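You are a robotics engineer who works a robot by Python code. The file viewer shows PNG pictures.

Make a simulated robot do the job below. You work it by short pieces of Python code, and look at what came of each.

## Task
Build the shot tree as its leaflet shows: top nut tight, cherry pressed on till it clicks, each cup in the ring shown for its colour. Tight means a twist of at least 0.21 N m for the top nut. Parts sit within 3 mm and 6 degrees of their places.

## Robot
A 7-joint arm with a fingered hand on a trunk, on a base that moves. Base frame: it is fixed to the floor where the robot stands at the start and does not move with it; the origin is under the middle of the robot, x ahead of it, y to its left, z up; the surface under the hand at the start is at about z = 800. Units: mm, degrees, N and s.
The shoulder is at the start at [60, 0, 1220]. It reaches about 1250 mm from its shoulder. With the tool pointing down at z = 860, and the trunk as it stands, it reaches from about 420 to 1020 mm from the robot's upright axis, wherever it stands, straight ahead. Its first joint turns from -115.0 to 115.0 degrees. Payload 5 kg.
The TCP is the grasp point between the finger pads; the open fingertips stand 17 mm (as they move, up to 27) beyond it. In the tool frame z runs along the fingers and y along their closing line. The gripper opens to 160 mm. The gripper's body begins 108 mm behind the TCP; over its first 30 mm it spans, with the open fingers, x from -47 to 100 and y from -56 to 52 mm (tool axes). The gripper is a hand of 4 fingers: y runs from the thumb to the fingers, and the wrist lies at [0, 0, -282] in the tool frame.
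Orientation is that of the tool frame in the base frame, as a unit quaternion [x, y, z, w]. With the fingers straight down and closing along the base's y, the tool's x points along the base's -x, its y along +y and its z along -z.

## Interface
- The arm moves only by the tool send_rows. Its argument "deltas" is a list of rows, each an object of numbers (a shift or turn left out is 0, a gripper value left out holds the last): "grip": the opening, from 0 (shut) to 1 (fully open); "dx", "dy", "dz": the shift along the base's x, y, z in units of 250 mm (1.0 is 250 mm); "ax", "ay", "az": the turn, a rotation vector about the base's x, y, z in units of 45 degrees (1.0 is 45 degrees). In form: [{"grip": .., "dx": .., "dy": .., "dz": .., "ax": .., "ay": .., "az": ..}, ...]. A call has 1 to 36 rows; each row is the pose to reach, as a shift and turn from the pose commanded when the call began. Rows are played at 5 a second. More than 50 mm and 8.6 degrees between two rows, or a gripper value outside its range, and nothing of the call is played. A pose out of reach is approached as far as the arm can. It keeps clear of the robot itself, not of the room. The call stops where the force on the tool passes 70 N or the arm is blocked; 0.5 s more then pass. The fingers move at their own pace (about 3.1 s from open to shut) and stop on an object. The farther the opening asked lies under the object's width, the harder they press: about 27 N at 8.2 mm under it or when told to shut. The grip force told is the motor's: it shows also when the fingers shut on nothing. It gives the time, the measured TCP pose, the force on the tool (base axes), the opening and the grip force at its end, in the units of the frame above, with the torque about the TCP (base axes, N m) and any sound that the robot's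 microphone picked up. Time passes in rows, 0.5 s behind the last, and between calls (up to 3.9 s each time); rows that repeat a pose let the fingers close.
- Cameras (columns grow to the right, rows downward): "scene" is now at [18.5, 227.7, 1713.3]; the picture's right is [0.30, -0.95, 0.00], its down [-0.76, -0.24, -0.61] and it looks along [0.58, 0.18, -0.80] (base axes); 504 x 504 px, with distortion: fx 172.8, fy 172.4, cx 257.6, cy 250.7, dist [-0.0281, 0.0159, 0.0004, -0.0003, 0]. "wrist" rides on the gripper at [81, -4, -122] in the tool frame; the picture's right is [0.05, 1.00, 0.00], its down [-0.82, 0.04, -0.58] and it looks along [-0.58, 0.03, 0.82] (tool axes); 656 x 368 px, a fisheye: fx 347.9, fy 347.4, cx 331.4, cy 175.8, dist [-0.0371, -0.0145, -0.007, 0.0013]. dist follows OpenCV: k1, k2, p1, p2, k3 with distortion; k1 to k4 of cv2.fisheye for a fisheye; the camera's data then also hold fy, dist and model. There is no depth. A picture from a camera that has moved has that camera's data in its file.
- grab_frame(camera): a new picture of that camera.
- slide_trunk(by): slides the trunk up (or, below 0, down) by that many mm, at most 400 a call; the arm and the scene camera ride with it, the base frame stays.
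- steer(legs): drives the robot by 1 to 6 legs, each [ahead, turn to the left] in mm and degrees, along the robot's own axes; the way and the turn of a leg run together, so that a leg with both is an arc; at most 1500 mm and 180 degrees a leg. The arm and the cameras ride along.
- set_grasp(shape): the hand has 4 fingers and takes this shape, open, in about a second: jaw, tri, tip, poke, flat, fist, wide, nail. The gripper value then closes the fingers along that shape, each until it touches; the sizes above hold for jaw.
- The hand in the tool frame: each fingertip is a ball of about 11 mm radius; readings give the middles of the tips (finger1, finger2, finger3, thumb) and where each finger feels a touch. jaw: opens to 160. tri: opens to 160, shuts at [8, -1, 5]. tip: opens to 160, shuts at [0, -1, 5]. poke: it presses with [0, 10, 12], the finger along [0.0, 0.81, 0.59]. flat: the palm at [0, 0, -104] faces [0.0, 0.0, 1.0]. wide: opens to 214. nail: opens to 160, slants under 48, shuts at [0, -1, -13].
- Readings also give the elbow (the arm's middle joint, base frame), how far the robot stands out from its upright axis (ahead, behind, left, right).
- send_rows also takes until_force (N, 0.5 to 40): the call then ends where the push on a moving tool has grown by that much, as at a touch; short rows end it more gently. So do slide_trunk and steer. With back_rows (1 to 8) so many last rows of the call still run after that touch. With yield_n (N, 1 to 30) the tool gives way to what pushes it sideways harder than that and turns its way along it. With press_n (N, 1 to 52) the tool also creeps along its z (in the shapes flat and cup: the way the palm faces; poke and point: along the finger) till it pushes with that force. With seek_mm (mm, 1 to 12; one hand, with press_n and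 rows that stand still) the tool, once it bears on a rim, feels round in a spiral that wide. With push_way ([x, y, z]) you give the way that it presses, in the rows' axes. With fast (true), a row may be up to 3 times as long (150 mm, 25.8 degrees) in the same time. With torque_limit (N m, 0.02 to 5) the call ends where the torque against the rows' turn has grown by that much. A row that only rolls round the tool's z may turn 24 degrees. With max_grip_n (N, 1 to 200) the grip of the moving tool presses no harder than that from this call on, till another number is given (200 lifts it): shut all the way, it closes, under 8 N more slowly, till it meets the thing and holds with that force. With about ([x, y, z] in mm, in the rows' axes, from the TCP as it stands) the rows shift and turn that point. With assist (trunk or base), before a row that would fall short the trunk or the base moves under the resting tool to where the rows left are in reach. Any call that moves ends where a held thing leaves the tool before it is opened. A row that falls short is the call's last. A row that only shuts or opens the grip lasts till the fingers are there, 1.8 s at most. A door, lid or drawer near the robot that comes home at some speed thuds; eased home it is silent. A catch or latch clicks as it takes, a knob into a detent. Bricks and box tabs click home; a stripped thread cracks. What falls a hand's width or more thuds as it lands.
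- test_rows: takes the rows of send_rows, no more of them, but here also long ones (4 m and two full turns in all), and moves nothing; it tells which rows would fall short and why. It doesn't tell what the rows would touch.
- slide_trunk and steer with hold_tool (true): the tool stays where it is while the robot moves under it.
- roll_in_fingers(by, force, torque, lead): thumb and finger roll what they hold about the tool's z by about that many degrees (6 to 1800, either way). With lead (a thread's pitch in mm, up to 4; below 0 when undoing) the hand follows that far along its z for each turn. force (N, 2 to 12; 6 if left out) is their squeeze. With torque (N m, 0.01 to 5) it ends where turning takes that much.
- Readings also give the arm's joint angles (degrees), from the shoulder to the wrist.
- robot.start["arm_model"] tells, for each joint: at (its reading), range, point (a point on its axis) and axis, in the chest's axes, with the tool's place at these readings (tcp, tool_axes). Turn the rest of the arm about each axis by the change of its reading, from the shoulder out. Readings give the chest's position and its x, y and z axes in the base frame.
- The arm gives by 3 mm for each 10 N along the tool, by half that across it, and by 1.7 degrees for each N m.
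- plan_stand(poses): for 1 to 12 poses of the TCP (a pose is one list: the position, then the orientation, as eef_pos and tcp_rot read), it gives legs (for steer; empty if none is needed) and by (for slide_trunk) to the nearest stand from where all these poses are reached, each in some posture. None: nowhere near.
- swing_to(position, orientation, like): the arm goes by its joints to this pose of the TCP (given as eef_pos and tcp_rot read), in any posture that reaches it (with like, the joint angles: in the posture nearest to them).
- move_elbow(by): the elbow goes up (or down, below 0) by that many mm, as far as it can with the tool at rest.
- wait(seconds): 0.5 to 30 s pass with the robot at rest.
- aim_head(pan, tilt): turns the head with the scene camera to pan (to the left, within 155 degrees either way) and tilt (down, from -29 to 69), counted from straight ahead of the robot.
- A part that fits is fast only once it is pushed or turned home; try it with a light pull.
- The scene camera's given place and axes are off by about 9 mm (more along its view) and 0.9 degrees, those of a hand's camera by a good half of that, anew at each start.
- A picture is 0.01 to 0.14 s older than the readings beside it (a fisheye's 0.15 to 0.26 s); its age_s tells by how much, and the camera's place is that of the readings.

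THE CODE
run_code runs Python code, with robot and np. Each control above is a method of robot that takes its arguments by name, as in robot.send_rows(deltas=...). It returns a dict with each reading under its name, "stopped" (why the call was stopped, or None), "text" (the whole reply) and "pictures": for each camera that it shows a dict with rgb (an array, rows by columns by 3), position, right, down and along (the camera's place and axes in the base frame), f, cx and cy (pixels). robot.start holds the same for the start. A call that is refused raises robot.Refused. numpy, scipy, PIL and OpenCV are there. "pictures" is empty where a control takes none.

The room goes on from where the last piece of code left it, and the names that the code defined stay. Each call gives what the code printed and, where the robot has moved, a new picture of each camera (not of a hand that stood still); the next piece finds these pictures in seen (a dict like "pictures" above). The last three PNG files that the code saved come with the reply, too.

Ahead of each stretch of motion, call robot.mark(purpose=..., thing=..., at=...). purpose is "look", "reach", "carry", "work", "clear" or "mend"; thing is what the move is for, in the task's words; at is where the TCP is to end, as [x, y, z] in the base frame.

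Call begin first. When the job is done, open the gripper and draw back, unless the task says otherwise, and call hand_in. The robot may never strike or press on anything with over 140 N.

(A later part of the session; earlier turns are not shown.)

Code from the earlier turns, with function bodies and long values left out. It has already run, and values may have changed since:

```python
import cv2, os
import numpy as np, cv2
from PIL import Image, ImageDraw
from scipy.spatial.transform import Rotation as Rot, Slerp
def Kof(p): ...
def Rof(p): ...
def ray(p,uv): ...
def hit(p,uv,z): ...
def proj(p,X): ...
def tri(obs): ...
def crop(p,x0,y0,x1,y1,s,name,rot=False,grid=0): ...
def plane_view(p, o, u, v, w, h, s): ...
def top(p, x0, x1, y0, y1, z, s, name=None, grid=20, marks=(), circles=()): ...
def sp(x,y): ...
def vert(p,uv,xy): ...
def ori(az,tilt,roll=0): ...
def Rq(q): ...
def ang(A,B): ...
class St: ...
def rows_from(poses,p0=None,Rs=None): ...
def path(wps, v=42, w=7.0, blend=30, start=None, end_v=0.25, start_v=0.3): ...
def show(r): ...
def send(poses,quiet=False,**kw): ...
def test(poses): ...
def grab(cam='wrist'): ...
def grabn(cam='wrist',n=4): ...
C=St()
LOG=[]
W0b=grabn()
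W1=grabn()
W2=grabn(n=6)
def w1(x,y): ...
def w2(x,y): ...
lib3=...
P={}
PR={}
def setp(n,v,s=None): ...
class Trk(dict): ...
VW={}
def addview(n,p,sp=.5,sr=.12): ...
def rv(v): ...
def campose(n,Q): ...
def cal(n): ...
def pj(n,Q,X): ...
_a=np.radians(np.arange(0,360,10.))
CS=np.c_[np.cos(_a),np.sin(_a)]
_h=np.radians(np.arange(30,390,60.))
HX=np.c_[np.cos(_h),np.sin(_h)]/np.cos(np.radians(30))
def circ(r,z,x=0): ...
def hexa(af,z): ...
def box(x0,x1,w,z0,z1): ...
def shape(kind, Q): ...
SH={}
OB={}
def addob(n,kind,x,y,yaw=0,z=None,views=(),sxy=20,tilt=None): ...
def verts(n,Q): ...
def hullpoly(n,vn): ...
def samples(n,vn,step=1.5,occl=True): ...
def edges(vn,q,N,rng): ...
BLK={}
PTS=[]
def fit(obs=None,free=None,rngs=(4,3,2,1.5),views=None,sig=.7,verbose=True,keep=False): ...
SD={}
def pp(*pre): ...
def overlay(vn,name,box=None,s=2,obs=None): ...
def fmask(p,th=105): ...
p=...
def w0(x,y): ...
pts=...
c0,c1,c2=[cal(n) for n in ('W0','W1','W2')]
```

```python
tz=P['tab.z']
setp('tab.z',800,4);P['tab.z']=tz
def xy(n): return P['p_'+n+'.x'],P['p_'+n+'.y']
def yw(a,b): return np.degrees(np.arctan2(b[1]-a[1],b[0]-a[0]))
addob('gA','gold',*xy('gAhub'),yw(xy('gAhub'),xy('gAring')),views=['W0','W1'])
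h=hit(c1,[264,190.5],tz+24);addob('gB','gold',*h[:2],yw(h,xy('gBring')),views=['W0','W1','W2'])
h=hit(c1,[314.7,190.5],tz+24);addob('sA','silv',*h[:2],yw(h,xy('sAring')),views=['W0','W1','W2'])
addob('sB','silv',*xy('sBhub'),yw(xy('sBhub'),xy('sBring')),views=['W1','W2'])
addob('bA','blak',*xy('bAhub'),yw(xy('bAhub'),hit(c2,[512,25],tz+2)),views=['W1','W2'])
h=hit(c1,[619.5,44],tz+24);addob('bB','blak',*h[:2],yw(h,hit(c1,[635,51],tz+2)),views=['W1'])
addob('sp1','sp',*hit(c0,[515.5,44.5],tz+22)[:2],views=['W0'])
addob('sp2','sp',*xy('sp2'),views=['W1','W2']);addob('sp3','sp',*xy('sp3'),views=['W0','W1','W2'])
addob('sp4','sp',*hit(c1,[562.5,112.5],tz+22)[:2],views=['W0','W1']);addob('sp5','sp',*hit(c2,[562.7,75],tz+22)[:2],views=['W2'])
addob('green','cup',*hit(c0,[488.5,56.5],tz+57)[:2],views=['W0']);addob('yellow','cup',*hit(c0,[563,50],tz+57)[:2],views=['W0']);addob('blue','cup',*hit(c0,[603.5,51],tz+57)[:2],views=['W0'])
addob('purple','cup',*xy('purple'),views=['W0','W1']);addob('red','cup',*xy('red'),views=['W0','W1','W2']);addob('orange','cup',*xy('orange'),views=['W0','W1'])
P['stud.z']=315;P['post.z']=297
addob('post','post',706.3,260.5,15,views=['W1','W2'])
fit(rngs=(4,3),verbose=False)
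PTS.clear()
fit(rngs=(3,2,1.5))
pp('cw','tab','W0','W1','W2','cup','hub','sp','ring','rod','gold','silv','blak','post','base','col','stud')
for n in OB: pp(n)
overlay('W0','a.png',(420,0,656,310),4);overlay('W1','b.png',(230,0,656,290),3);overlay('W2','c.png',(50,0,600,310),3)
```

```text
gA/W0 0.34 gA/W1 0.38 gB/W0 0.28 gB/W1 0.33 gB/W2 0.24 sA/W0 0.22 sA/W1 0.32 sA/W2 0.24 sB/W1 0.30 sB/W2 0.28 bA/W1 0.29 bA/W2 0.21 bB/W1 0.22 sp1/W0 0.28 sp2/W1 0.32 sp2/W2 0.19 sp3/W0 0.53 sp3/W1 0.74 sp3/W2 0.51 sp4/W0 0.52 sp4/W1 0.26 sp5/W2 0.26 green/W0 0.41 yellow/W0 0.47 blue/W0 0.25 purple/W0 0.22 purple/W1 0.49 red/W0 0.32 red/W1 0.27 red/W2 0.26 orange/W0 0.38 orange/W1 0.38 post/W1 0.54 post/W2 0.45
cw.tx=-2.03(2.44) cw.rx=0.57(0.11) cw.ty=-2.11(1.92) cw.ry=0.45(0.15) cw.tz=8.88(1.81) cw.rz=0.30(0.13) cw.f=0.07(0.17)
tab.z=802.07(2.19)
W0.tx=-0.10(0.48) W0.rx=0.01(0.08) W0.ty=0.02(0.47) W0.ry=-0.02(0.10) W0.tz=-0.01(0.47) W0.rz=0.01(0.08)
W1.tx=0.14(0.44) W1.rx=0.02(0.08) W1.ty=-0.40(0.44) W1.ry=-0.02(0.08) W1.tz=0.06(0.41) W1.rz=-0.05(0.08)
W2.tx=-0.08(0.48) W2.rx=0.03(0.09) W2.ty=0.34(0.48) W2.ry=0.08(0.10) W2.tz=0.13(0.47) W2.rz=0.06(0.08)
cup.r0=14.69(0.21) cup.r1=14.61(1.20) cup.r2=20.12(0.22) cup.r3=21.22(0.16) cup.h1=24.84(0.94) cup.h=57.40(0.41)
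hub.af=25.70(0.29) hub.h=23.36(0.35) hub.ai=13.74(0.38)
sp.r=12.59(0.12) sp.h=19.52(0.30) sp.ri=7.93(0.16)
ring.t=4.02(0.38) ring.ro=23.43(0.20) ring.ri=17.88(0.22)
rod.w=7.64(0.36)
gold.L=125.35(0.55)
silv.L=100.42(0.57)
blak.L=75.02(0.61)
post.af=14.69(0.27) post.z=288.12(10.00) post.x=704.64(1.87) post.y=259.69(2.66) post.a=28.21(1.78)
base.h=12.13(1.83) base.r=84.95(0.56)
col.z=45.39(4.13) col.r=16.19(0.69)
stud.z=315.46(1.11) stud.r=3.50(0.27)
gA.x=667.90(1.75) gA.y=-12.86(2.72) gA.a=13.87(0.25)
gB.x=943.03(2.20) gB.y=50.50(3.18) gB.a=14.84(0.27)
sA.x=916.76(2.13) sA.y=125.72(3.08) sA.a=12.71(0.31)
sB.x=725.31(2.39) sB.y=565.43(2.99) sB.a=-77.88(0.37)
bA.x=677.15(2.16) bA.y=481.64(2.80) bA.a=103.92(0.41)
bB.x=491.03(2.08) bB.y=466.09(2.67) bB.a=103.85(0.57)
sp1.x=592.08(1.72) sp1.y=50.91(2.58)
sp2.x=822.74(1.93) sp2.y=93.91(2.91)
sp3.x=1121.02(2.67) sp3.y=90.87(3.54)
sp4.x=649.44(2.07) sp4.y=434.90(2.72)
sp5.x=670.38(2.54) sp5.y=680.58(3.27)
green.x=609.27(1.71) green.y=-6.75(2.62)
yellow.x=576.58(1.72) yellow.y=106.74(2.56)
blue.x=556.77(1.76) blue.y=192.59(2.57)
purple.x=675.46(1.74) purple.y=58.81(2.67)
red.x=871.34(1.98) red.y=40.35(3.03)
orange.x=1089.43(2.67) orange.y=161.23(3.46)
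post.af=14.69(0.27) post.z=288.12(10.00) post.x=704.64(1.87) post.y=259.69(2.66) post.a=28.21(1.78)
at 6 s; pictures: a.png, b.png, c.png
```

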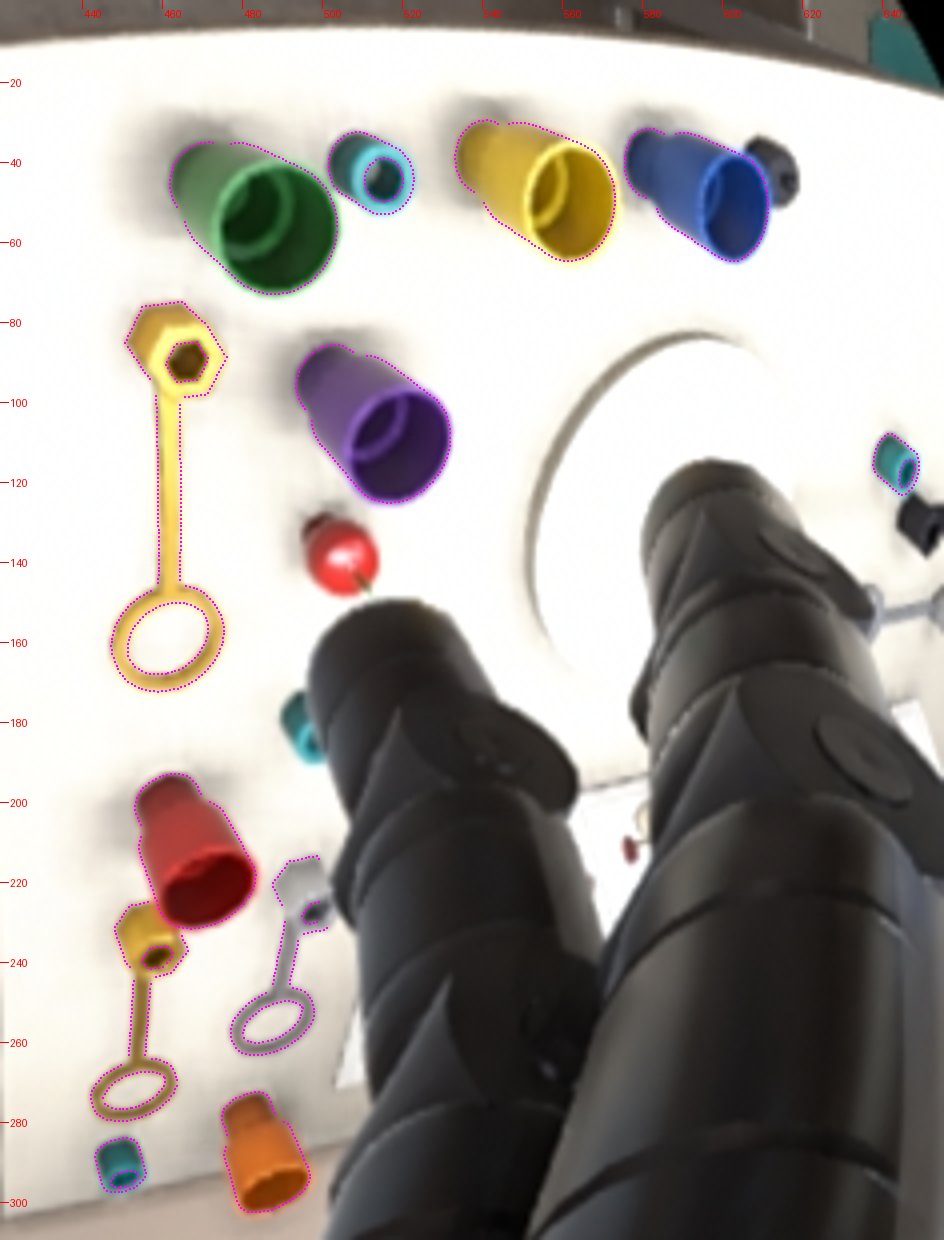

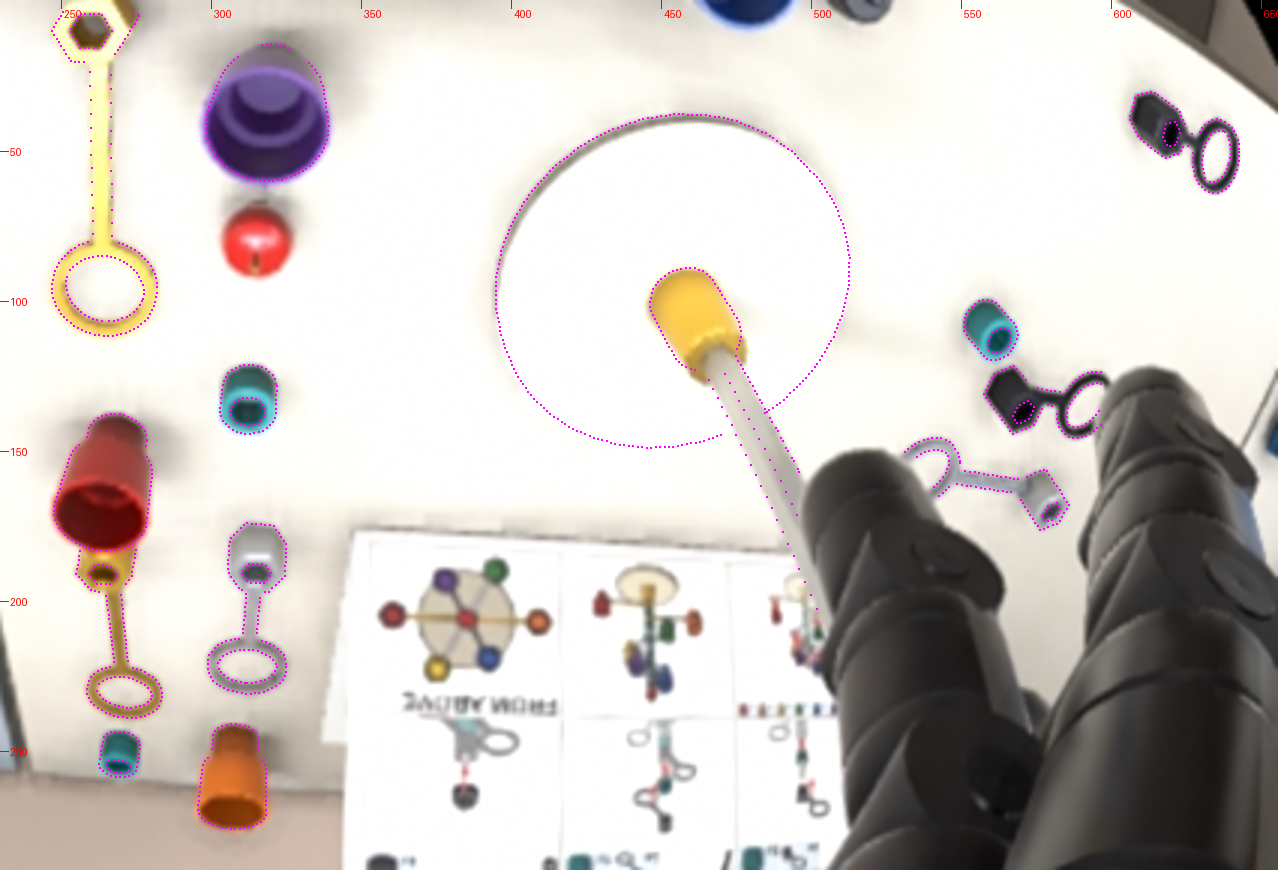

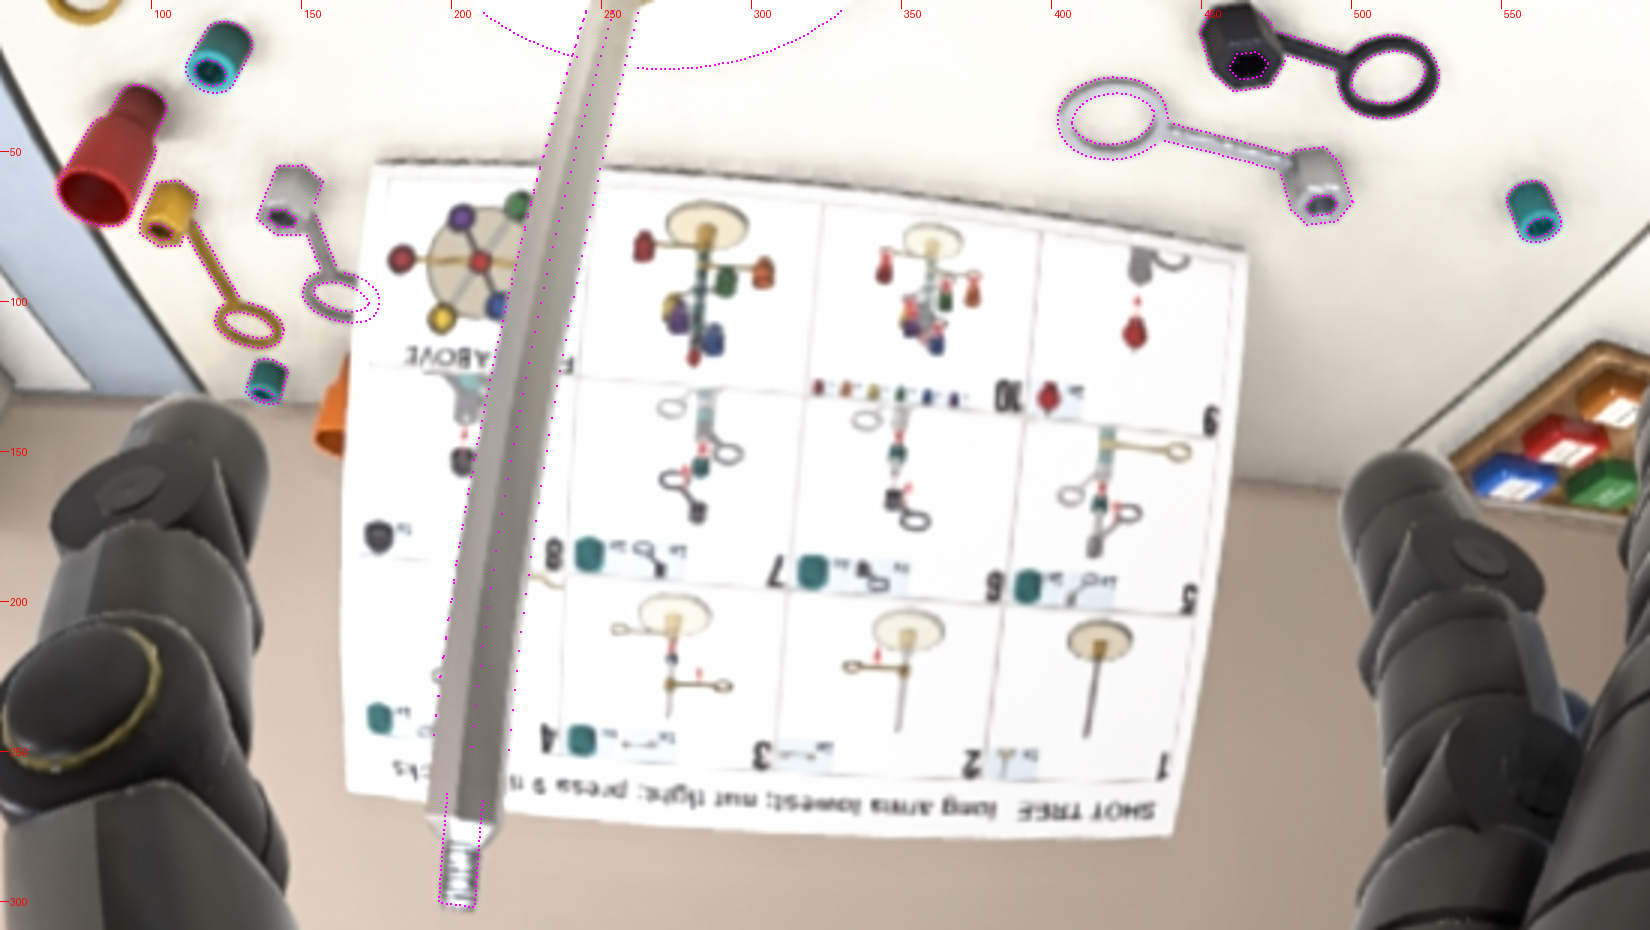

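```python
r=robot.grab_frame(camera='wrist'); print(r['text']); print(r.keys())
P['post.a']=-15;PR['post.a']=(-15,10);setp('post.z',298,3);setp('col.z',48,5);P['post.af']=12.5
fit(['post'],free=lambda k:k.split('.')[0] in('post','col','stud','base'),rngs=(2,1.5))
pp('post','col','stud','base')
overlay('W2','a.png',(170,150,290,320),6)
Rt=Rq(r['tcp_rot']);pt=np.array(r['eef_pos'])
p=r['pictures']['wrist'];print((p['position']-pt)@Rt,p['position'],W2['position'])
tips=np.array(r['fingertips'])
for nm,cam in(('raw',W2),('cal',cal('W2'))): print(nm,proj(cam,pt+tips@Rt.T))
I=crop(W2,480,100,656,230,7,'b.png',grid=10);I2=crop(W2,60,110,170,220,8,'c.png',grid=10)
```

```text
taken
dict_keys(['stopped', 'text', 'taken', 'pictures'])
post/W1 0.62 post/W2 0.53
post.af=13.70(0.26) post.z=298.00(3.00) post.x=704.80(0.39) post.y=259.91(0.12) post.a=-17.44(1.68)
col.z=48.00(3.31) col.r=16.06(0.70)
stud.z=315.44(0.54) stud.r=3.57(0.23)
base.h=11.54(1.68) base.r=85.18(0.39)
Traceback (most recent call last):
  File "code11", line 7, in <module>
    Rt=Rq(r['tcp_rot']);pt=np.array(r['eef_pos'])
          ~^^^^^^^^^^^
KeyError: 'tcp_rot'
at 6 s; pictures: a.png
```

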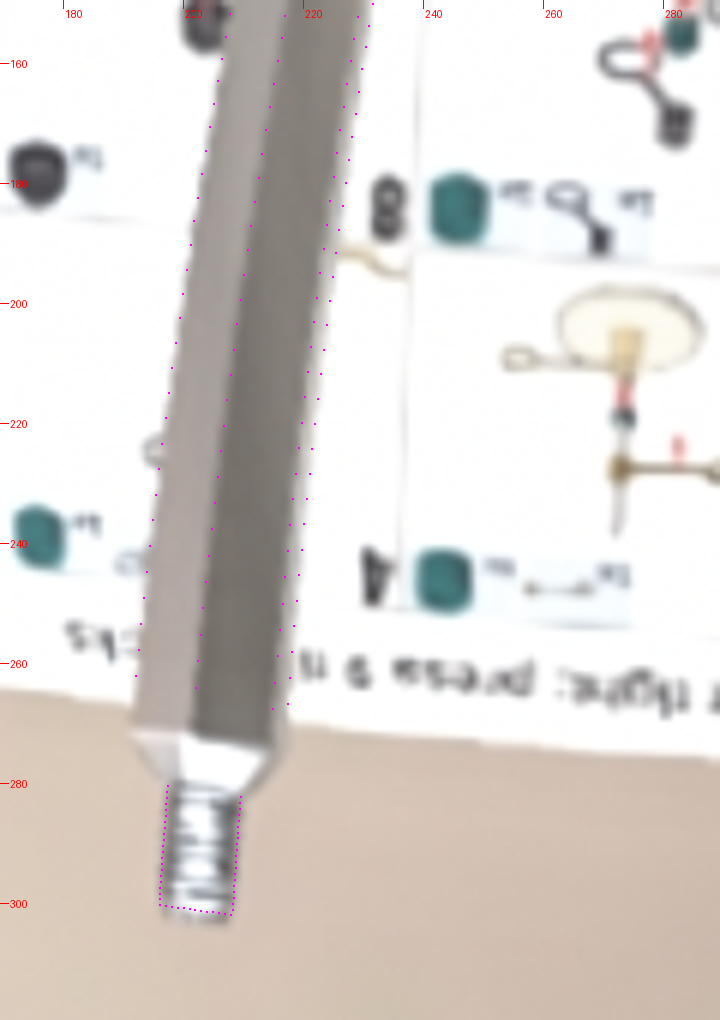

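```python
for r in LOG:
    p=r['pictures']['wrist'];Rt=Rq(r['tcp_rot']);pt=np.array(r['eef_pos']);print((p['position']-pt)@Rt,p['position'],np.round(Rt.T@Rof(p),4).tolist())
print(W1['position'],W2['position'])
p=robot.start['pictures']['wrist'];Rt=Rq(robot.start['tcp_rot']);pt=np.array(robot.start['eef_pos']);print((p['position']-pt)@Rt)
tips=np.array([[30,123.5,-14],[0,90.5,6],[-30,123.5,-14],[0,-93,4]])
Rt=W1['R'];pt=W1['tcp']
ims=[]
for box_ in((485,100,656,230),(60,110,170,240)):
    I=crop(W1,*box_,6,'a.png',grid=10);d=ImageDraw.Draw(I)
    for col,cam in(((255,0,0),W1),((0,255,0),cal('W1'))):
        for t in tips:
            X=pt+Rt@t;v=X-cam['position'];D=np.linalg.norm(v);v/=D;a=np.cross(v,[0,0,1]);a/=np.linalg.norm(a);b=np.cross(v,a)
            for q in proj(cam,X+11*(CS[:,:1]*a+CS[:,1:]*b)):
                x,y=(q[0]-box_[0]+.5)*6,(q[1]-box_[1]+.5)*6;d.ellipse([x-1.5,y-1.5,x+1.5,y+1.5],fill=col)
    ims.append(np.array(I))
Image.fromarray(np.concatenate(ims[::-1],1)).save('a.png')
```

```text
Traceback (most recent call last):
  File "code12", line 3, in <module>
    p=r['pictures']['wrist'];Rt=Rq(r['tcp_rot']);pt=np.array(r['eef_pos']);print((p['position']-pt)@Rt,p['position'],np.round(Rt.T@Rof(p),4).tolist())
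      ~~~~~~~~~~~~~^^^^^^^^^
KeyError: 'wrist'
at 6 s; pictures: none, as the robot has not moved
```

```python
p=robot.start['pictures']['wrist'];Rt=Rq(robot.start['tcp_rot']);pt=np.array(robot.start['eef_pos']);print((p['position']-pt)@Rt)
tips=np.array([[30,123.5,-14],[0,90.5,6],[-30,123.5,-14],[0,-93,4]])
Rt=W0b['R'];pt=W0b['tcp']
ims=[]
for box_ in((485,100,656,230),(60,110,170,240)):
    I=crop(W0b,*box_,6,'a.png',grid=10);d=ImageDraw.Draw(I)
    for col,cam in(((255,0,0),W0b),((0,255,0),cal('W0'))):
        for t in tips:
            X=pt+Rt@t;v=X-cam['position'];D=np.linalg.norm(v);v/=D;a=np.cross(v,[0,0,1]);a/=np.linalg.norm(a);b=np.cross(v,a)
            for q in proj(cam,X+11*(CS[:,:1]*a+CS[:,1:]*b)):
                x,y=(q[0]-box_[0]+.5)*6,(q[1]-box_[1]+.5)*6;d.ellipse([x-1.5,y-1.5,x+1.5,y+1.5],fill=col)
    ims.append(np.array(I))
Image.fromarray(np.concatenate(ims[::-1],1)).save('a.png')
print(open('now.json').read()[:1500]); print(os.listdir('pics')[:10])
```

```text
[  81.2   -2.8 -123.3]
{"scene": "pics/033_scene", "wrist": "pics/033_wrist"}
['024_wrist.json', '001_scene.png', '015_scene.json', '029_wrist.png', '034_wrist.json', '016_wrist.json', '032_wrist.json', '033_wrist.json', '005_wrist.json', '009_scene.png']
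at 6 s; pictures: a.png
```

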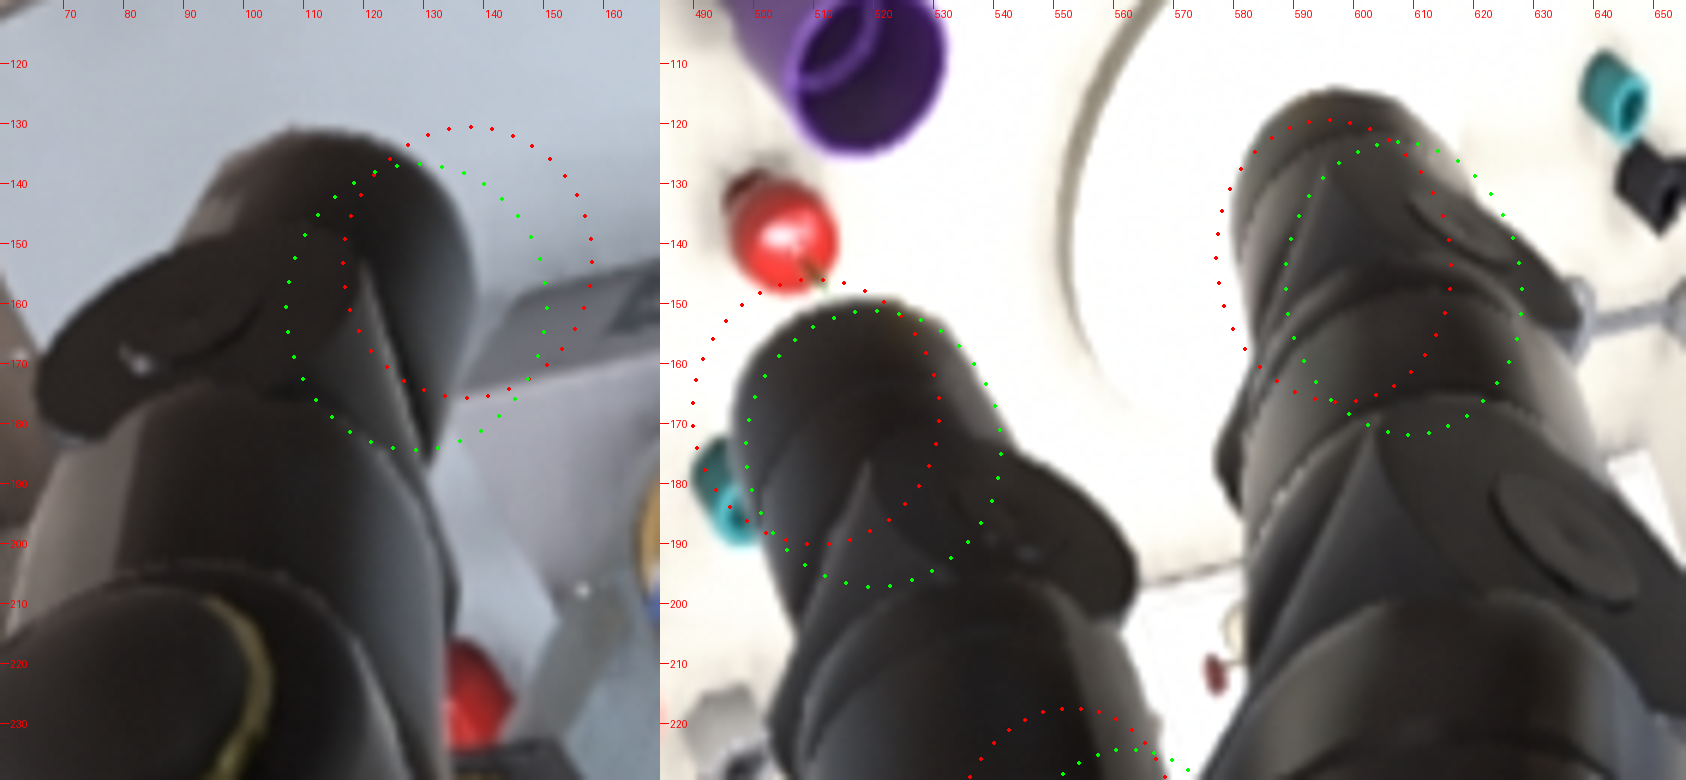

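```python
lib4=r'''
def seg(a,b,ra,rb,n):
    t=np.linspace(0,1,n)[:,None];return np.c_[np.array(a)*(1-t)+np.array(b)*t,ra*(1-t)+rb*t]
def hand(w,shp='tip'):
    S=[];N=[]
    def add(n,s): S.append(s);N.extend([n]*len(s))
    add('f2',seg([0,w/2+11,6],[0,46,-118],11,15,14));add('th',seg([0,-w/2-13,4],[0,-46,-118],11,17,14))
    add('f2k',seg([0,w/2+21,-20],[0,50,-100],10,12,6));add('thk',seg([0,-w/2-23,-20],[0,-52,-100],10,12,6))
    for x in(30,-30):
        if shp=='tip' or (shp=='tri' and x<0): add('idle%d'%x,seg([x,123.5,-13],[x,46,-118],11.5,15,14))
        else: add('f%d'%x,seg([x,w/2+11,6],[x,46,-118],11,15,14))
    add('palm',np.array([[x,y,z,12] for x in np.linspace(-35,35,5) for y in np.linspace(-44,40,6) for z in(-116,-135,-160)]))
    add('cam',np.array([[x,y,z,10] for x in np.linspace(50,90,4) for y in np.linspace(-34,26,5) for z in(-118,-135)]))
    add('wrist',seg([0,0,-190],[0,0,-290],55,62,5))
    return np.concatenate(S),N
TA=np.radians(14.7);TF=np.array([np.cos(TA),np.sin(TA),0]);TR_=np.array([np.sin(TA),-np.cos(TA),0])
def dcyl(X,c,r,z0,z1):
    a=np.hypot(X[:,0]-c[0],X[:,1]-c[1])-r;b=np.maximum(z0-X[:,2],X[:,2]-z1)
    return np.hypot(np.maximum(a,0),np.maximum(b,0))+np.minimum(np.maximum(a,b),0)
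def dbox(X,o,ax,lo,hi):
    q=(X-o)@np.array(ax).T;d=np.maximum(np.array(lo)-q,q-np.array(hi))
    return np.linalg.norm(np.maximum(d,0),axis=1)+np.minimum(d.max(1),0)
def obz(n): return P[n+'.z'] if OB[n]['z'] else P['tab.z']
GONE=set()
def dists(X,skip=()):
    D={};tz=P['tab.z']
    for n,o in OB.items():
        if n in skip or n in GONE: continue
        c=np.array([P[n+'.x'],P[n+'.y'],obz(n)]);z=c[2];k=o['kind']
        if k=='sp': D[n]=dcyl(X,c,12.6,z,z+20)
        elif k=='cup': D[n]=np.minimum(dcyl(X,c,21.3,z+24,z+58),dcyl(X,c,15,z,z+25))
        elif k=='post': D[n]=np.minimum.reduce([dcyl(X,c,85,z,z+12),dcyl(X,c,16,z,z+55),dcyl(X,c,7.6,z,z+302),dcyl(X,c,3.5,z,z+316)])
        elif k in('gold','silv','blak'):
            a=np.radians(P[n+'.a']);u=np.array([np.cos(a),np.sin(a),0]);L=P[k+'.L']
            D[n]=np.minimum.reduce([dcyl(X,c,14,z,z+24),dbox(X,c,[u,[-u[1],u[0],0],[0,0,1]],[0,-4,0],[L,4,4]),dcyl(X,c+L*u,23.5,z,z+4)])
        elif k=='nut': D[n]=dcyl(X,c,15,z,z+25)
        elif k=='cherry': D[n]=np.minimum(dcyl(X,c,14,z,z+38),dcyl(X,c,3,z,z+50))
    for i,c in enumerate([(680,-162),(741,-146),(803,-130)]): D['bush%d'%i]=dcyl(X,c,13,tz,tz+35)
    up=np.array([0,0,1])*np.cos(LEAN)+TF*np.sin(LEAN)
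    D['leaflet']=np.minimum(dbox(X,LBR,[-TR_,up,np.cross(up,TR_)],[0,-10,-4],[425,305,4]),dbox(X,LBR,[-TR_,TF,[0,0,1]],[0,0,-10],[425,200,2]))
    D['leaflet2']=dbox(X,np.array([1030,-120,tz]),[TR_,TF,[0,0,1]],[0,0,0],[430,200,310])
    D['pump']=dbox(X,np.array([800,-290,tz]),[TR_,TF,[0,0,1]],[-15,-20,0],[300,190,170])
    D['wall']=(np.array([1175,40,0])-X)@TF
    D['tray']=dbox(X,np.array([720,850,tz]),[-TR_,TF,[0,0,1]],[-10,0,0],[350,250,50])
    D['shirt']=dbox(X,np.array([380,720,tz]),[-TR_,TF,[0,0,1]],[0,-20,0],[400,300,30])
    D['table']=X[:,2]-tz
    return D
def clear(p,R,w,skip=(),shp='tip',extra=None,k=3):
    S,N=hand(w,shp)
    if extra is not None: S=np.r_[S,extra];N=N+['held']*len(extra)
    X=S[:,:3]@R.T+p;out=[]
    for n,d in dists(X,skip).items():
        if n in skip: continue
        d=d-S[:,3];i=d.argmin();out.append((round(float(d[i]),1),n,N[i]))
    return sorted(out)[:k]
def check(poses,skip=(),extra=None,shp='tip',k=4,start=True):
    best={};ps=([(C.p,C.R,C.g)] if start else [])+list(poses)
    for i in range(len(ps)-1):
        a,b=ps[i],ps[i+1];sl=Slerp([0,1],Rot.from_matrix([a[1],b[1]]))
        for t in(.34,.67,1):
            for d,n,h in clear(a[0]*(1-t)+b[0]*t,sl([t]).as_matrix()[0],a[2]*(1-t)+b[2]*t,skip,shp,extra,6):
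                if n not in best or d<best[n][0]: best[n]=(d,n,h,i)
    print('rows',len(poses),'clear',sorted(best.values())[:k])
def pos(n): return np.array([P[n+'.x'],P[n+'.y'],obz(n)])
'''
open('lib4.py','w').write(lib4); exec(lib4)
c0,c1,c2=[cal(n) for n in ('W0','W1','W2')]
LBR,e=tri([(c1,w1(615,381)),(c2,w2(1096,941))]);print(LBR,e,hit(c2,w2(221,853),LBR[2]))
print('leaflet base back corner',hit(c1,w1(637,241),804),'wall',hit(c1,w1(835,220),802),hit(c1,w1(625,207),802),'leaf2',hit(c1,w1(980,362),805))
print('TR',tri([(c1,w1(628,2)),(c2,w2(1123,311))]))
LEAN=np.radians(26)
print('bush',hit(c1,w1(1003,568),830),hit(c1,w1(1017,650),830))
print('cherry',tri([(c1,[315,80]),(c0,[505,139])]),'nut',hit(c0,[612,42],814))
SH['nut']=lambda Q:[('h',np.r_[circ(Q['nut.r'],0),circ(Q['nut.r'],Q['nut.h'])])]
SH['cherry']=lambda Q:[('h',np.concatenate([circ(Q['ch.r']*np.cos(t),Q['ch.z']+Q['ch.r']*np.sin(t)) for t in np.radians(np.arange(-75,76,15))]))]
setp('nut.r',14,3);setp('nut.h',18,5);setp('ch.r',13,3);setp('ch.z',20,5)
addob('nut','nut',*hit(c0,[612,42],814)[:2]);addob('cherry','cherry',*tri([(c1,[315,80]),(c0,[505,139])])[0][:2],views=['W0','W1'])
fit(['cherry'],free=lambda k:k.split('.')[0] in('cherry','ch'));pp('cherry','ch')
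def tcp_for(n,az,tilt,h): R=ori(az,tilt); return pos(n)+[0,0,h]-R@[0,-1,5],R
for n in('gA','gB','sA','sB','bA','bB'):
    for k in range(-3,3):
        az=(P[n+'.a']+30+60*k+180)%360-180;p,R=tcp_for(n,az,34,16)
        print(n,round(az),clear(p,R,42,skip=(n,'table')))
```

```text
[887.4 169.3 807.9] [array([-0.2, -0.9]), array([0.2, 1. ])] [785.8 576.  807.9]
leaflet base back corner [1074.3  215.7  804. ] wall [1185.6   32.2  802. ] [1131.9  248.9  802. ] leaf2 [1012.4 -122.5  805. ]
TR (array([1019.4,  202.6, 1067.6]), [array([1. , 2.5]), array([-0.8, -2.7])])
bush [ 792.4 -132.1  830. ] [ 734.8 -146.3  830. ]
cherry (array([737.7,  72.5, 823.4]), [array([ 0. , -0.1]), array([-0. ,  0.1])]) nut [536.6 259.7 814. ]
cherry/W0 0.39 cherry/W1 0.25
cherry.x=738.14(0.37) cherry.y=72.94(0.25)
ch.r=14.56(0.12) ch.z=20.84(0.70)
gA -136 [(-7.5, 'purple', 'th'), (9.4, 'green', 'th'), (12.4, 'bush1', 'idle-30')]
gA -76 [(-18.4, 'green', 'thk'), (-8.6, 'cherry', 'idle30'), (1.5, 'yellow', 'cam')]
gA -16 [(-3.4, 'purple', 'f2k'), (4.1, 'green', 'th'), (13.1, 'cherry', 'idle-30')]
gA 44 [(-16.6, 'green', 'f2k'), (-7.7, 'yellow', 'idle-30'), (10.9, 'sp1', 'idle30')]
gA 104 [(0.1, 'green', 'f2'), (22.6, 'bush0', 'cam'), (22.6, 'bush1', 'cam')]
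gA 164 [(-0.7, 'bush0', 'idle30'), (7.3, 'purple', 'thk'), (27.5, 'bush1', 'idle30')]
gB -135 [(-3.8, 'leaflet', 'wrist'), (9.8, 'orange', 'cam'), (14.9, 'sA', 'thk')]
gB -75 [(-12.6, 'leaflet', 'cam'), (-1.9, 'red', 'thk'), (14.5, 'sA', 'idle30')]
gB -15 [(-4.2, 'leaflet', 'idle30'), (1.8, 'red', 'th'), (15.0, 'sA', 'idle30')]
gB 45 [(-8.7, 'sp2', 'idle30'), (-5.6, 'red', 'f2'), (26.5, 'sA', 'f2')]
gB 105 [(-15.1, 'leaflet2', 'wrist'), (4.9, 'red', 'idle-30'), (19.7, 'gA', 'idle30')]
gB 165 [(17.2, 'wall', 'wrist'), (31.1, 'sA', 'th'), (34.7, 'red', 'f2')]
sA -137 [(-31.8, 'leaflet', 'wrist'), (3.0, 'gB', 'idle30'), (19.9, 'wall', 'wrist')]
sA -77 [(-15.6, 'leaflet', 'palm'), (20.2, 'orange', 'idle-30'), (41.0, 'sp2', 'thk')]
sA -17 [(-15.4, 'leaflet', 'idle30'), (19.0, 'red', 'thk'), (30.9, 'post', 'wrist')]
sA 43 [(9.2, 'leaflet', 'f2'), (14.5, 'gB', 'thk'), (16.1, 'red', 'cam')]
sA 103 [(-10.4, 'red', 'idle30'), (10.9, 'sp2', 'idle30'), (15.9, 'gA', 'idle30')]
sA 163 [(-8.9, 'red', 'idle-30'), (12.7, 'leaflet', 'th'), (16.0, 'gB', 'idle30')]
sB 132 [(-13.8, 'leaflet', 'cam'), (-1.9, 'sp4', 'idle30'), (-0.5, 'bA', 'idle30')]
sB -168 [(-51.9, 'leaflet', 'wrist'), (41.0, 'bA', 'th'), (68.6, 'sp4', 'idle-30')]
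sB -108 [(-13.9, 'leaflet', 'idle-30'), (10.8, 'bA', 'th'), (64.0, 'sp5', 'thk')]
sB -48 [(12.1, 'bA', 'th'), (16.9, 'leaflet', 'f2'), (38.8, 'sp5', 'cam')]
sB 12 [(-17.4, 'sp5', 'idle30'), (33.9, 'bA', 'thk'), (42.5, 'leaflet', 'th')]
sB 72 [(9.9, 'bA', 'f2'), (15.7, 'leaflet', 'th'), (37.6, 'sp4', 'cam')]
bA -46 [(0.6, 'sB', 'idle30'), (0.9, 'sp4', 'th'), (10.2, 'leaflet', 'idle-30')]
bA 14 [(7.3, 'sp4', 'th'), (31.8, 'sB', 'th'), (41.4, 'bB', 'cam')]
bA 74 [(8.3, 'sB', 'th'), (24.3, 'sp4', 'f2'), (28.1, 'post', 'wrist')]
bA 134 [(-2.6, 'sp4', 'f2'), (23.8, 'sB', 'th'), (35.8, 'leaflet', 'cam')]
bA -166 [(-7.0, 'leaflet', 'cam'), (14.4, 'sp4', 'f2'), (18.7, 'post', 'idle30')]
bA -106 [(-12.5, 'leaflet', 'idle30'), (7.3, 'sB', 'f2'), (33.0, 'sp4', 'th')]
bB -46 [(51.7, 'bA', 'idle-30'), (101.0, 'sp4', 'idle-30'), (113.1, 'sB', 'idle-30')]
bB 14 [(127.5, 'sp4', 'th'), (137.3, 'shirt', 'idle30'), (143.9, 'nut', 'thk')]
bB 74 [(67.8, 'nut', 'cam'), (99.8, 'sp4', 'thk'), (111.3, 'blue', 'cam')]
bB 134 [(57.7, 'sp4', 'cam'), (62.8, 'post', 'wrist'), (77.1, 'nut', 'cam')]
bB -166 [(41.4, 'bA', 'cam'), (45.6, 'sp4', 'cam'), (64.3, 'nut', 'idle-30')]
bB -106 [(17.8, 'sp4', 'idle30'), (33.7, 'bA', 'idle30'), (91.6, 'sB', 'idle30')]
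at 6 s; pictures: none, as the robot has not moved
```

```python
for az in (100,104,108):
    p,R=tcp_for('gA',az,30,17);print(az,clear(p,R,35,skip=('gA',),k=4))
pg,Rg=tcp_for('gA',P['gA.a']+90,30,17)
pre=pg-Rg[:,2]*75
pa=path([([610,130,1010],ori(60,31),80),(pre,Rg,36)],blend=120)
check(pa);test(pa)
pb=path([(pg,Rg,36)],start=pa[-1],v=20);check(pb,skip=('gA',),start=False)
Rp=ori(-15.3-60+90,30)
test([(pg,Rg,36),(pre,Rg,36),(np.array([690,100,1100]),ori(60,30),36),(np.array([705,260,1150]),Rp,36),(np.array([705,260,1000]),Rp,36),(np.array([705,260,870]),Rp,36)])
```

```text
100 [(0.4, 'green', 'f2'), (5.1, 'table', 'f2'), (33.5, 'bush0', 'cam'), (33.7, 'bush1', 'cam')]
104 [(2.0, 'green', 'f2'), (5.1, 'table', 'f2'), (33.5, 'bush0', 'cam'), (33.5, 'bush1', 'cam')]
108 [(3.8, 'green', 'f2'), (5.1, 'table', 'f2'), (33.5, 'bush0', 'cam'), (33.5, 'bush1', 'cam')]
rows 15 clear [(29.6, 'green', 'f2', 13), (52.7, 'post', 'th', 0), (55.3, 'gA', 'f2', 14), (59.4, 'purple', 'th', 11)]
every row is in reach
fingertips at the last pose, as now bent (base frame): [[563.0, -114.0, 886.0], [588.0, -71.0, 883.0], [550.0, -64.0, 916.0], [766.0, -27.0, 885.0]]
rows 7 clear [(1.6, 'green', 'f2', 5), (5.1, 'table', 'f2', 5), (33.5, 'bush0', 'cam', 5), (33.5, 'bush1', 'cam', 5)]
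every row is in reach
fingertips at the last pose, as now bent (base frame): [[641.0, 372.0, 867.0], [685.0, 348.0, 864.0], [691.0, 386.0, 897.0], [730.0, 171.0, 866.0]]
at 6 s; pictures: scene, wrist
```

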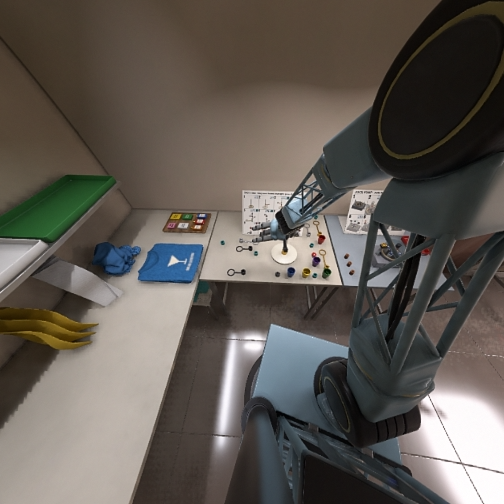

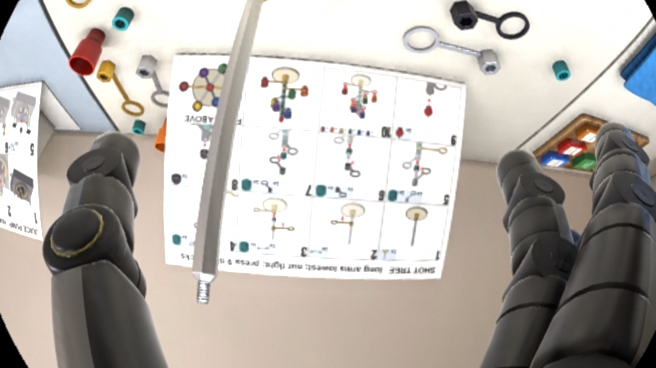

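```python
check([(p,R,max(g,160-10*i)) for i,(p,R,g) in enumerate(pa)])
robot.mark(purpose='reach',thing='first long (gold) arm',at=[float(x) for x in pg])
r=send(pa)
W3=grabn();addview('W3',W3);W3['mask']=fmask(W3,120)
for n in('gA','green','purple','sp1','yellow','blue','cherry','post','sp2'): OB[n]['views'].append('W3')
overlay('W3','a.png',s=2)
```

```text
rows 15 clear [(29.6, 'green', 'f2', 13), (53.0, 'post', 'th', 0), (55.3, 'gA', 'f2', 14), (59.6, 'purple', 'th', 11)]
t 10.2 pos [675.9 -50.9 888.6] cmd [676.5 -51.9 888.4] dR 0.22 F [0.3, 0.3, 0.1] T [-0.02, -0.03, -0.02] w 35.9 ff 0.1 stopped None
  q [21.7, 50.0, 7.4, 100.4, -152.8, -48.7, -51.6] tips [[30.4, 120.9, -10.6], [1.4, 28.1, 6.3], [-29.2, 119.5, -10.5], [-0.1, -29.8, 4.0]]
  > joints allow a turn about the tool's z of: [250.0, -130.0]
at 10 s; pictures: scene, wrist, a.png
```

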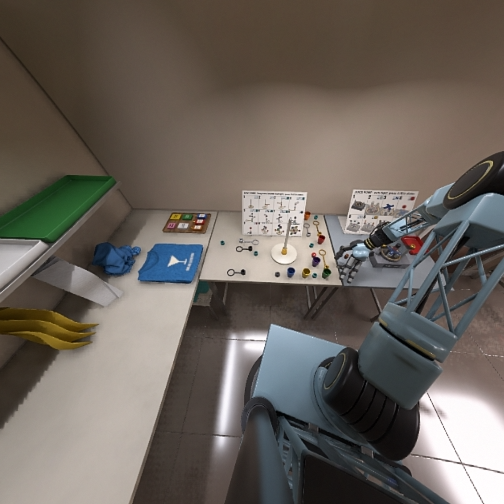

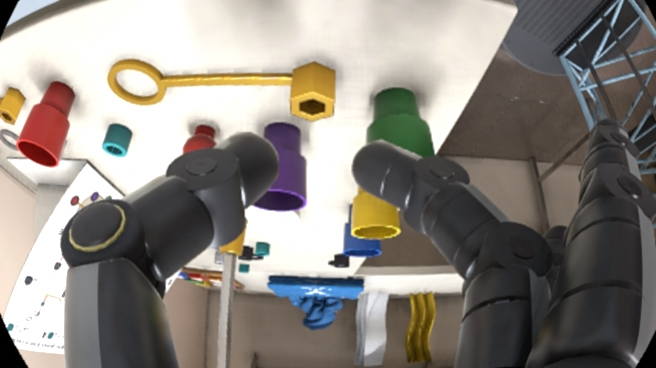

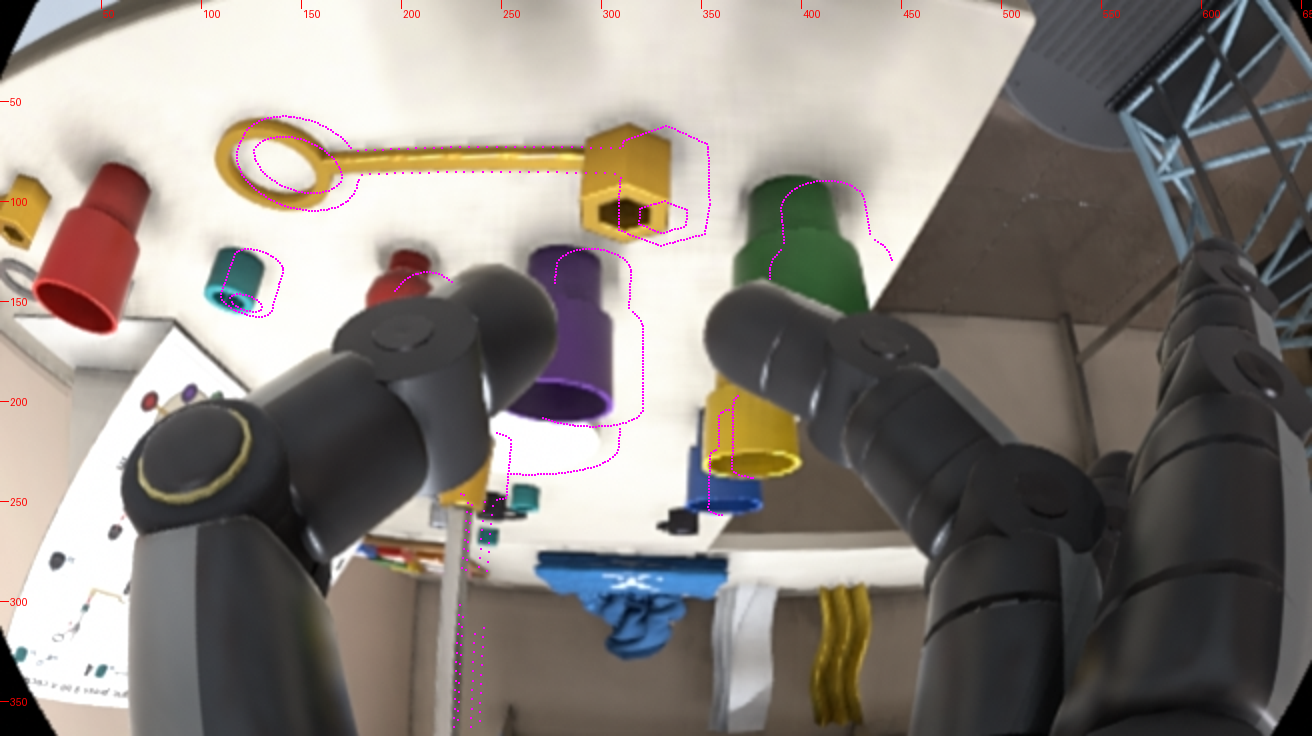

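```python
def ptobs(n,vn,loc,uv,w=1):
    def f(Q):
        a=np.radians(Q[n+'.a']);l=loc(Q);X=np.array([Q[n+'.x']+l[0]*np.cos(a),Q[n+'.y']+l[0]*np.sin(a),(Q[n+'.z'] if OB[n]['z'] else Q['tab.z'])+l[1]])
        return pj(vn,Q,X[None])[0]-uv
    PTS.append((f,np.ones(2)*w,(n,vn)))
PTS.clear()
ptobs('gA','W3',lambda Q:(0,Q['hub.h']),w0(623,213),2);ptobs('gA','W3',lambda Q:(Q['gold.L'],2),w0(275,164),2)
ptobs('red','W3',lambda Q:(0,Q['cup.h']),w0(77,307),2);ptobs('yellow','W3',lambda Q:(0,Q['cup.h']),w0(752,463),2);ptobs('sp2','W3',lambda Q:(0,Q['sp.h']),w0(230,298),2)
ptobs('purple','W3',lambda Q:(0,Q['cup.h']),w0(557,400),2);ptobs('blue','W3',lambda Q:(0,Q['cup.h']),w0(725,505),1)
for o in OB.values():
    if 'W3' in o['views']: o['views'].remove('W3')
fit(views=['W3'],rngs=(20,10,5,3))
pp('cw','tab','W0','W1','W2','W3')
for n in('gA','green','purple','yellow','blue','cherry','post','sp2','red','gB','sp4'): OB[n]['views'].append('W3')
PTS.clear();fit(rngs=(3,2,1.5))
pp('cw','tab','W0','W1','W2','W3','cup','hub','sp','ring','rod','gold','post','base','col','stud','gA','green')
overlay('W3','a.png',s=2)
```

```text
gA/W3 0.26 gA/W3 0.31 red/W3 0.30 yellow/W3 0.23 sp2/W3 0.11 purple/W3 1.13 blue/W3 0.20
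cw.tx=3.53(0.82) cw.rx=0.56(0.09) cw.ty=0.68(1.66) cw.ry=0.68(0.12) cw.tz=11.85(1.31) cw.rz=0.17(0.11) cw.f=0.07(0.15)
tab.z=800.90(2.05)
W0.tx=-0.10(0.48) W0.rx=0.02(0.07) W0.ty=0.05(0.46) W0.ry=-0.04(0.09) W0.tz=-0.06(0.46) W0.rz=-0.02(0.08)
W1.tx=-0.18(0.41) W1.rx=0.01(0.07) W1.ty=-0.34(0.43) W1.ry=-0.03(0.07) W1.tz=0.06(0.39) W1.rz=-0.07(0.07)
W2.tx=0.17(0.47) W2.rx=0.14(0.08) W2.ty=-0.14(0.44) W2.ry=0.12(0.09) W2.tz=0.45(0.46) W2.rz=0.13(0.07)
W3.tx=0.19(0.49) W3.rx=-0.12(0.10) W3.ty=0.45(0.45) W3.ry=0.01(0.10) W3.tz=-0.21(0.47) W3.rz=-0.03(0.08)
gA/W0 0.37 gA/W1 0.36 gA/W3 0.38 gB/W0 0.31 gB/W1 0.30 gB/W2 0.23 gB/W3 0.20 sA/W0 0.22 sA/W1 0.33 sA/W2 0.23 sB/W1 0.31 sB/W2 0.26 bA/W1 0.32 bA/W2 0.23 bB/W1 0.24 sp1/W0 0.27 sp2/W1 0.33 sp2/W2 0.17 sp2/W3 0.27 sp3/W0 0.58 sp3/W1 0.72 sp3/W2 0.56 sp4/W0 0.44 sp4/W1 0.33 sp4/W3 0.48 sp5/W2 0.34 green/W0 0.36 green/W3 0.32 yellow/W0 0.50 yellow/W3 0.68 blue/W0 0.27 blue/W3 0.39 purple/W0 0.23 purple/W1 0.49 purple/W3 0.37 red/W0 0.33 red/W1 0.28 red/W2 0.26 red/W3 0.32 orange/W0 0.36 orange/W1 0.33 post/W1 0.66 post/W2 0.66 post/W3 0.71 cherry/W0 0.35 cherry/W1 0.28 cherry/W3 0.45
cw.tx=3.04(0.77) cw.rx=0.52(0.07) cw.ty=0.87(1.63) cw.ry=0.70(0.12) cw.tz=12.42(1.28) cw.rz=0.23(0.10) cw.f=-0.01(0.13)
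tab.z=801.91(2.04)
W0.tx=0.02(0.47) W0.rx=0.04(0.07) W0.ty=-0.05(0.45) W0.ry=-0.04(0.09) W0.tz=0.04(0.46) W0.rz=-0.02(0.07)
W1.tx=-0.26(0.41) W1.rx=0.02(0.07) W1.ty=-0.20(0.42) W1.ry=-0.07(0.07) W1.tz=-0.02(0.39) W1.rz=-0.06(0.07)
W2.tx=0.11(0.46) W2.rx=0.12(0.08) W2.ty=0.11(0.44) W2.ry=0.04(0.08) W2.tz=0.29(0.46) W2.rz=0.12(0.07)
W3.tx=0.20(0.49) W3.rx=-0.13(0.08) W3.ty=0.16(0.44) W3.ry=0.13(0.08) W3.tz=-0.06(0.46) W3.rz=-0.02(0.07)
cup.r0=14.50(0.14) cup.r1=16.01(0.31) cup.r2=20.47(0.13) cup.r3=21.38(0.12) cup.h1=25.80(0.35) cup.h=57.70(0.23)
hub.af=25.90(0.21) hub.h=23.69(0.20) hub.ai=13.83(0.32)
sp.r=12.57(0.09) sp.h=19.76(0.19) sp.ri=7.91(0.14)
ring.t=4.44(0.28) ring.ro=23.41(0.16) ring.ri=17.99(0.18)
rod.w=7.30(0.33)
gold.L=125.56(0.39)
post.af=13.88(0.24) post.z=298.00(3.00) post.x=707.41(0.69) post.y=267.17(0.64) post.a=-17.82(1.47)
base.h=11.11(1.58) base.r=85.49(0.43)
col.z=48.38(2.01) col.r=15.80(0.52)
stud.z=316.45(0.84) stud.r=3.57(0.23)
gA.x=670.84(0.65) gA.y=-6.02(0.61) gA.a=14.11(0.19)
green.x=612.41(0.68) green.y=-0.87(0.65)
at 10 s; pictures: a.png
```

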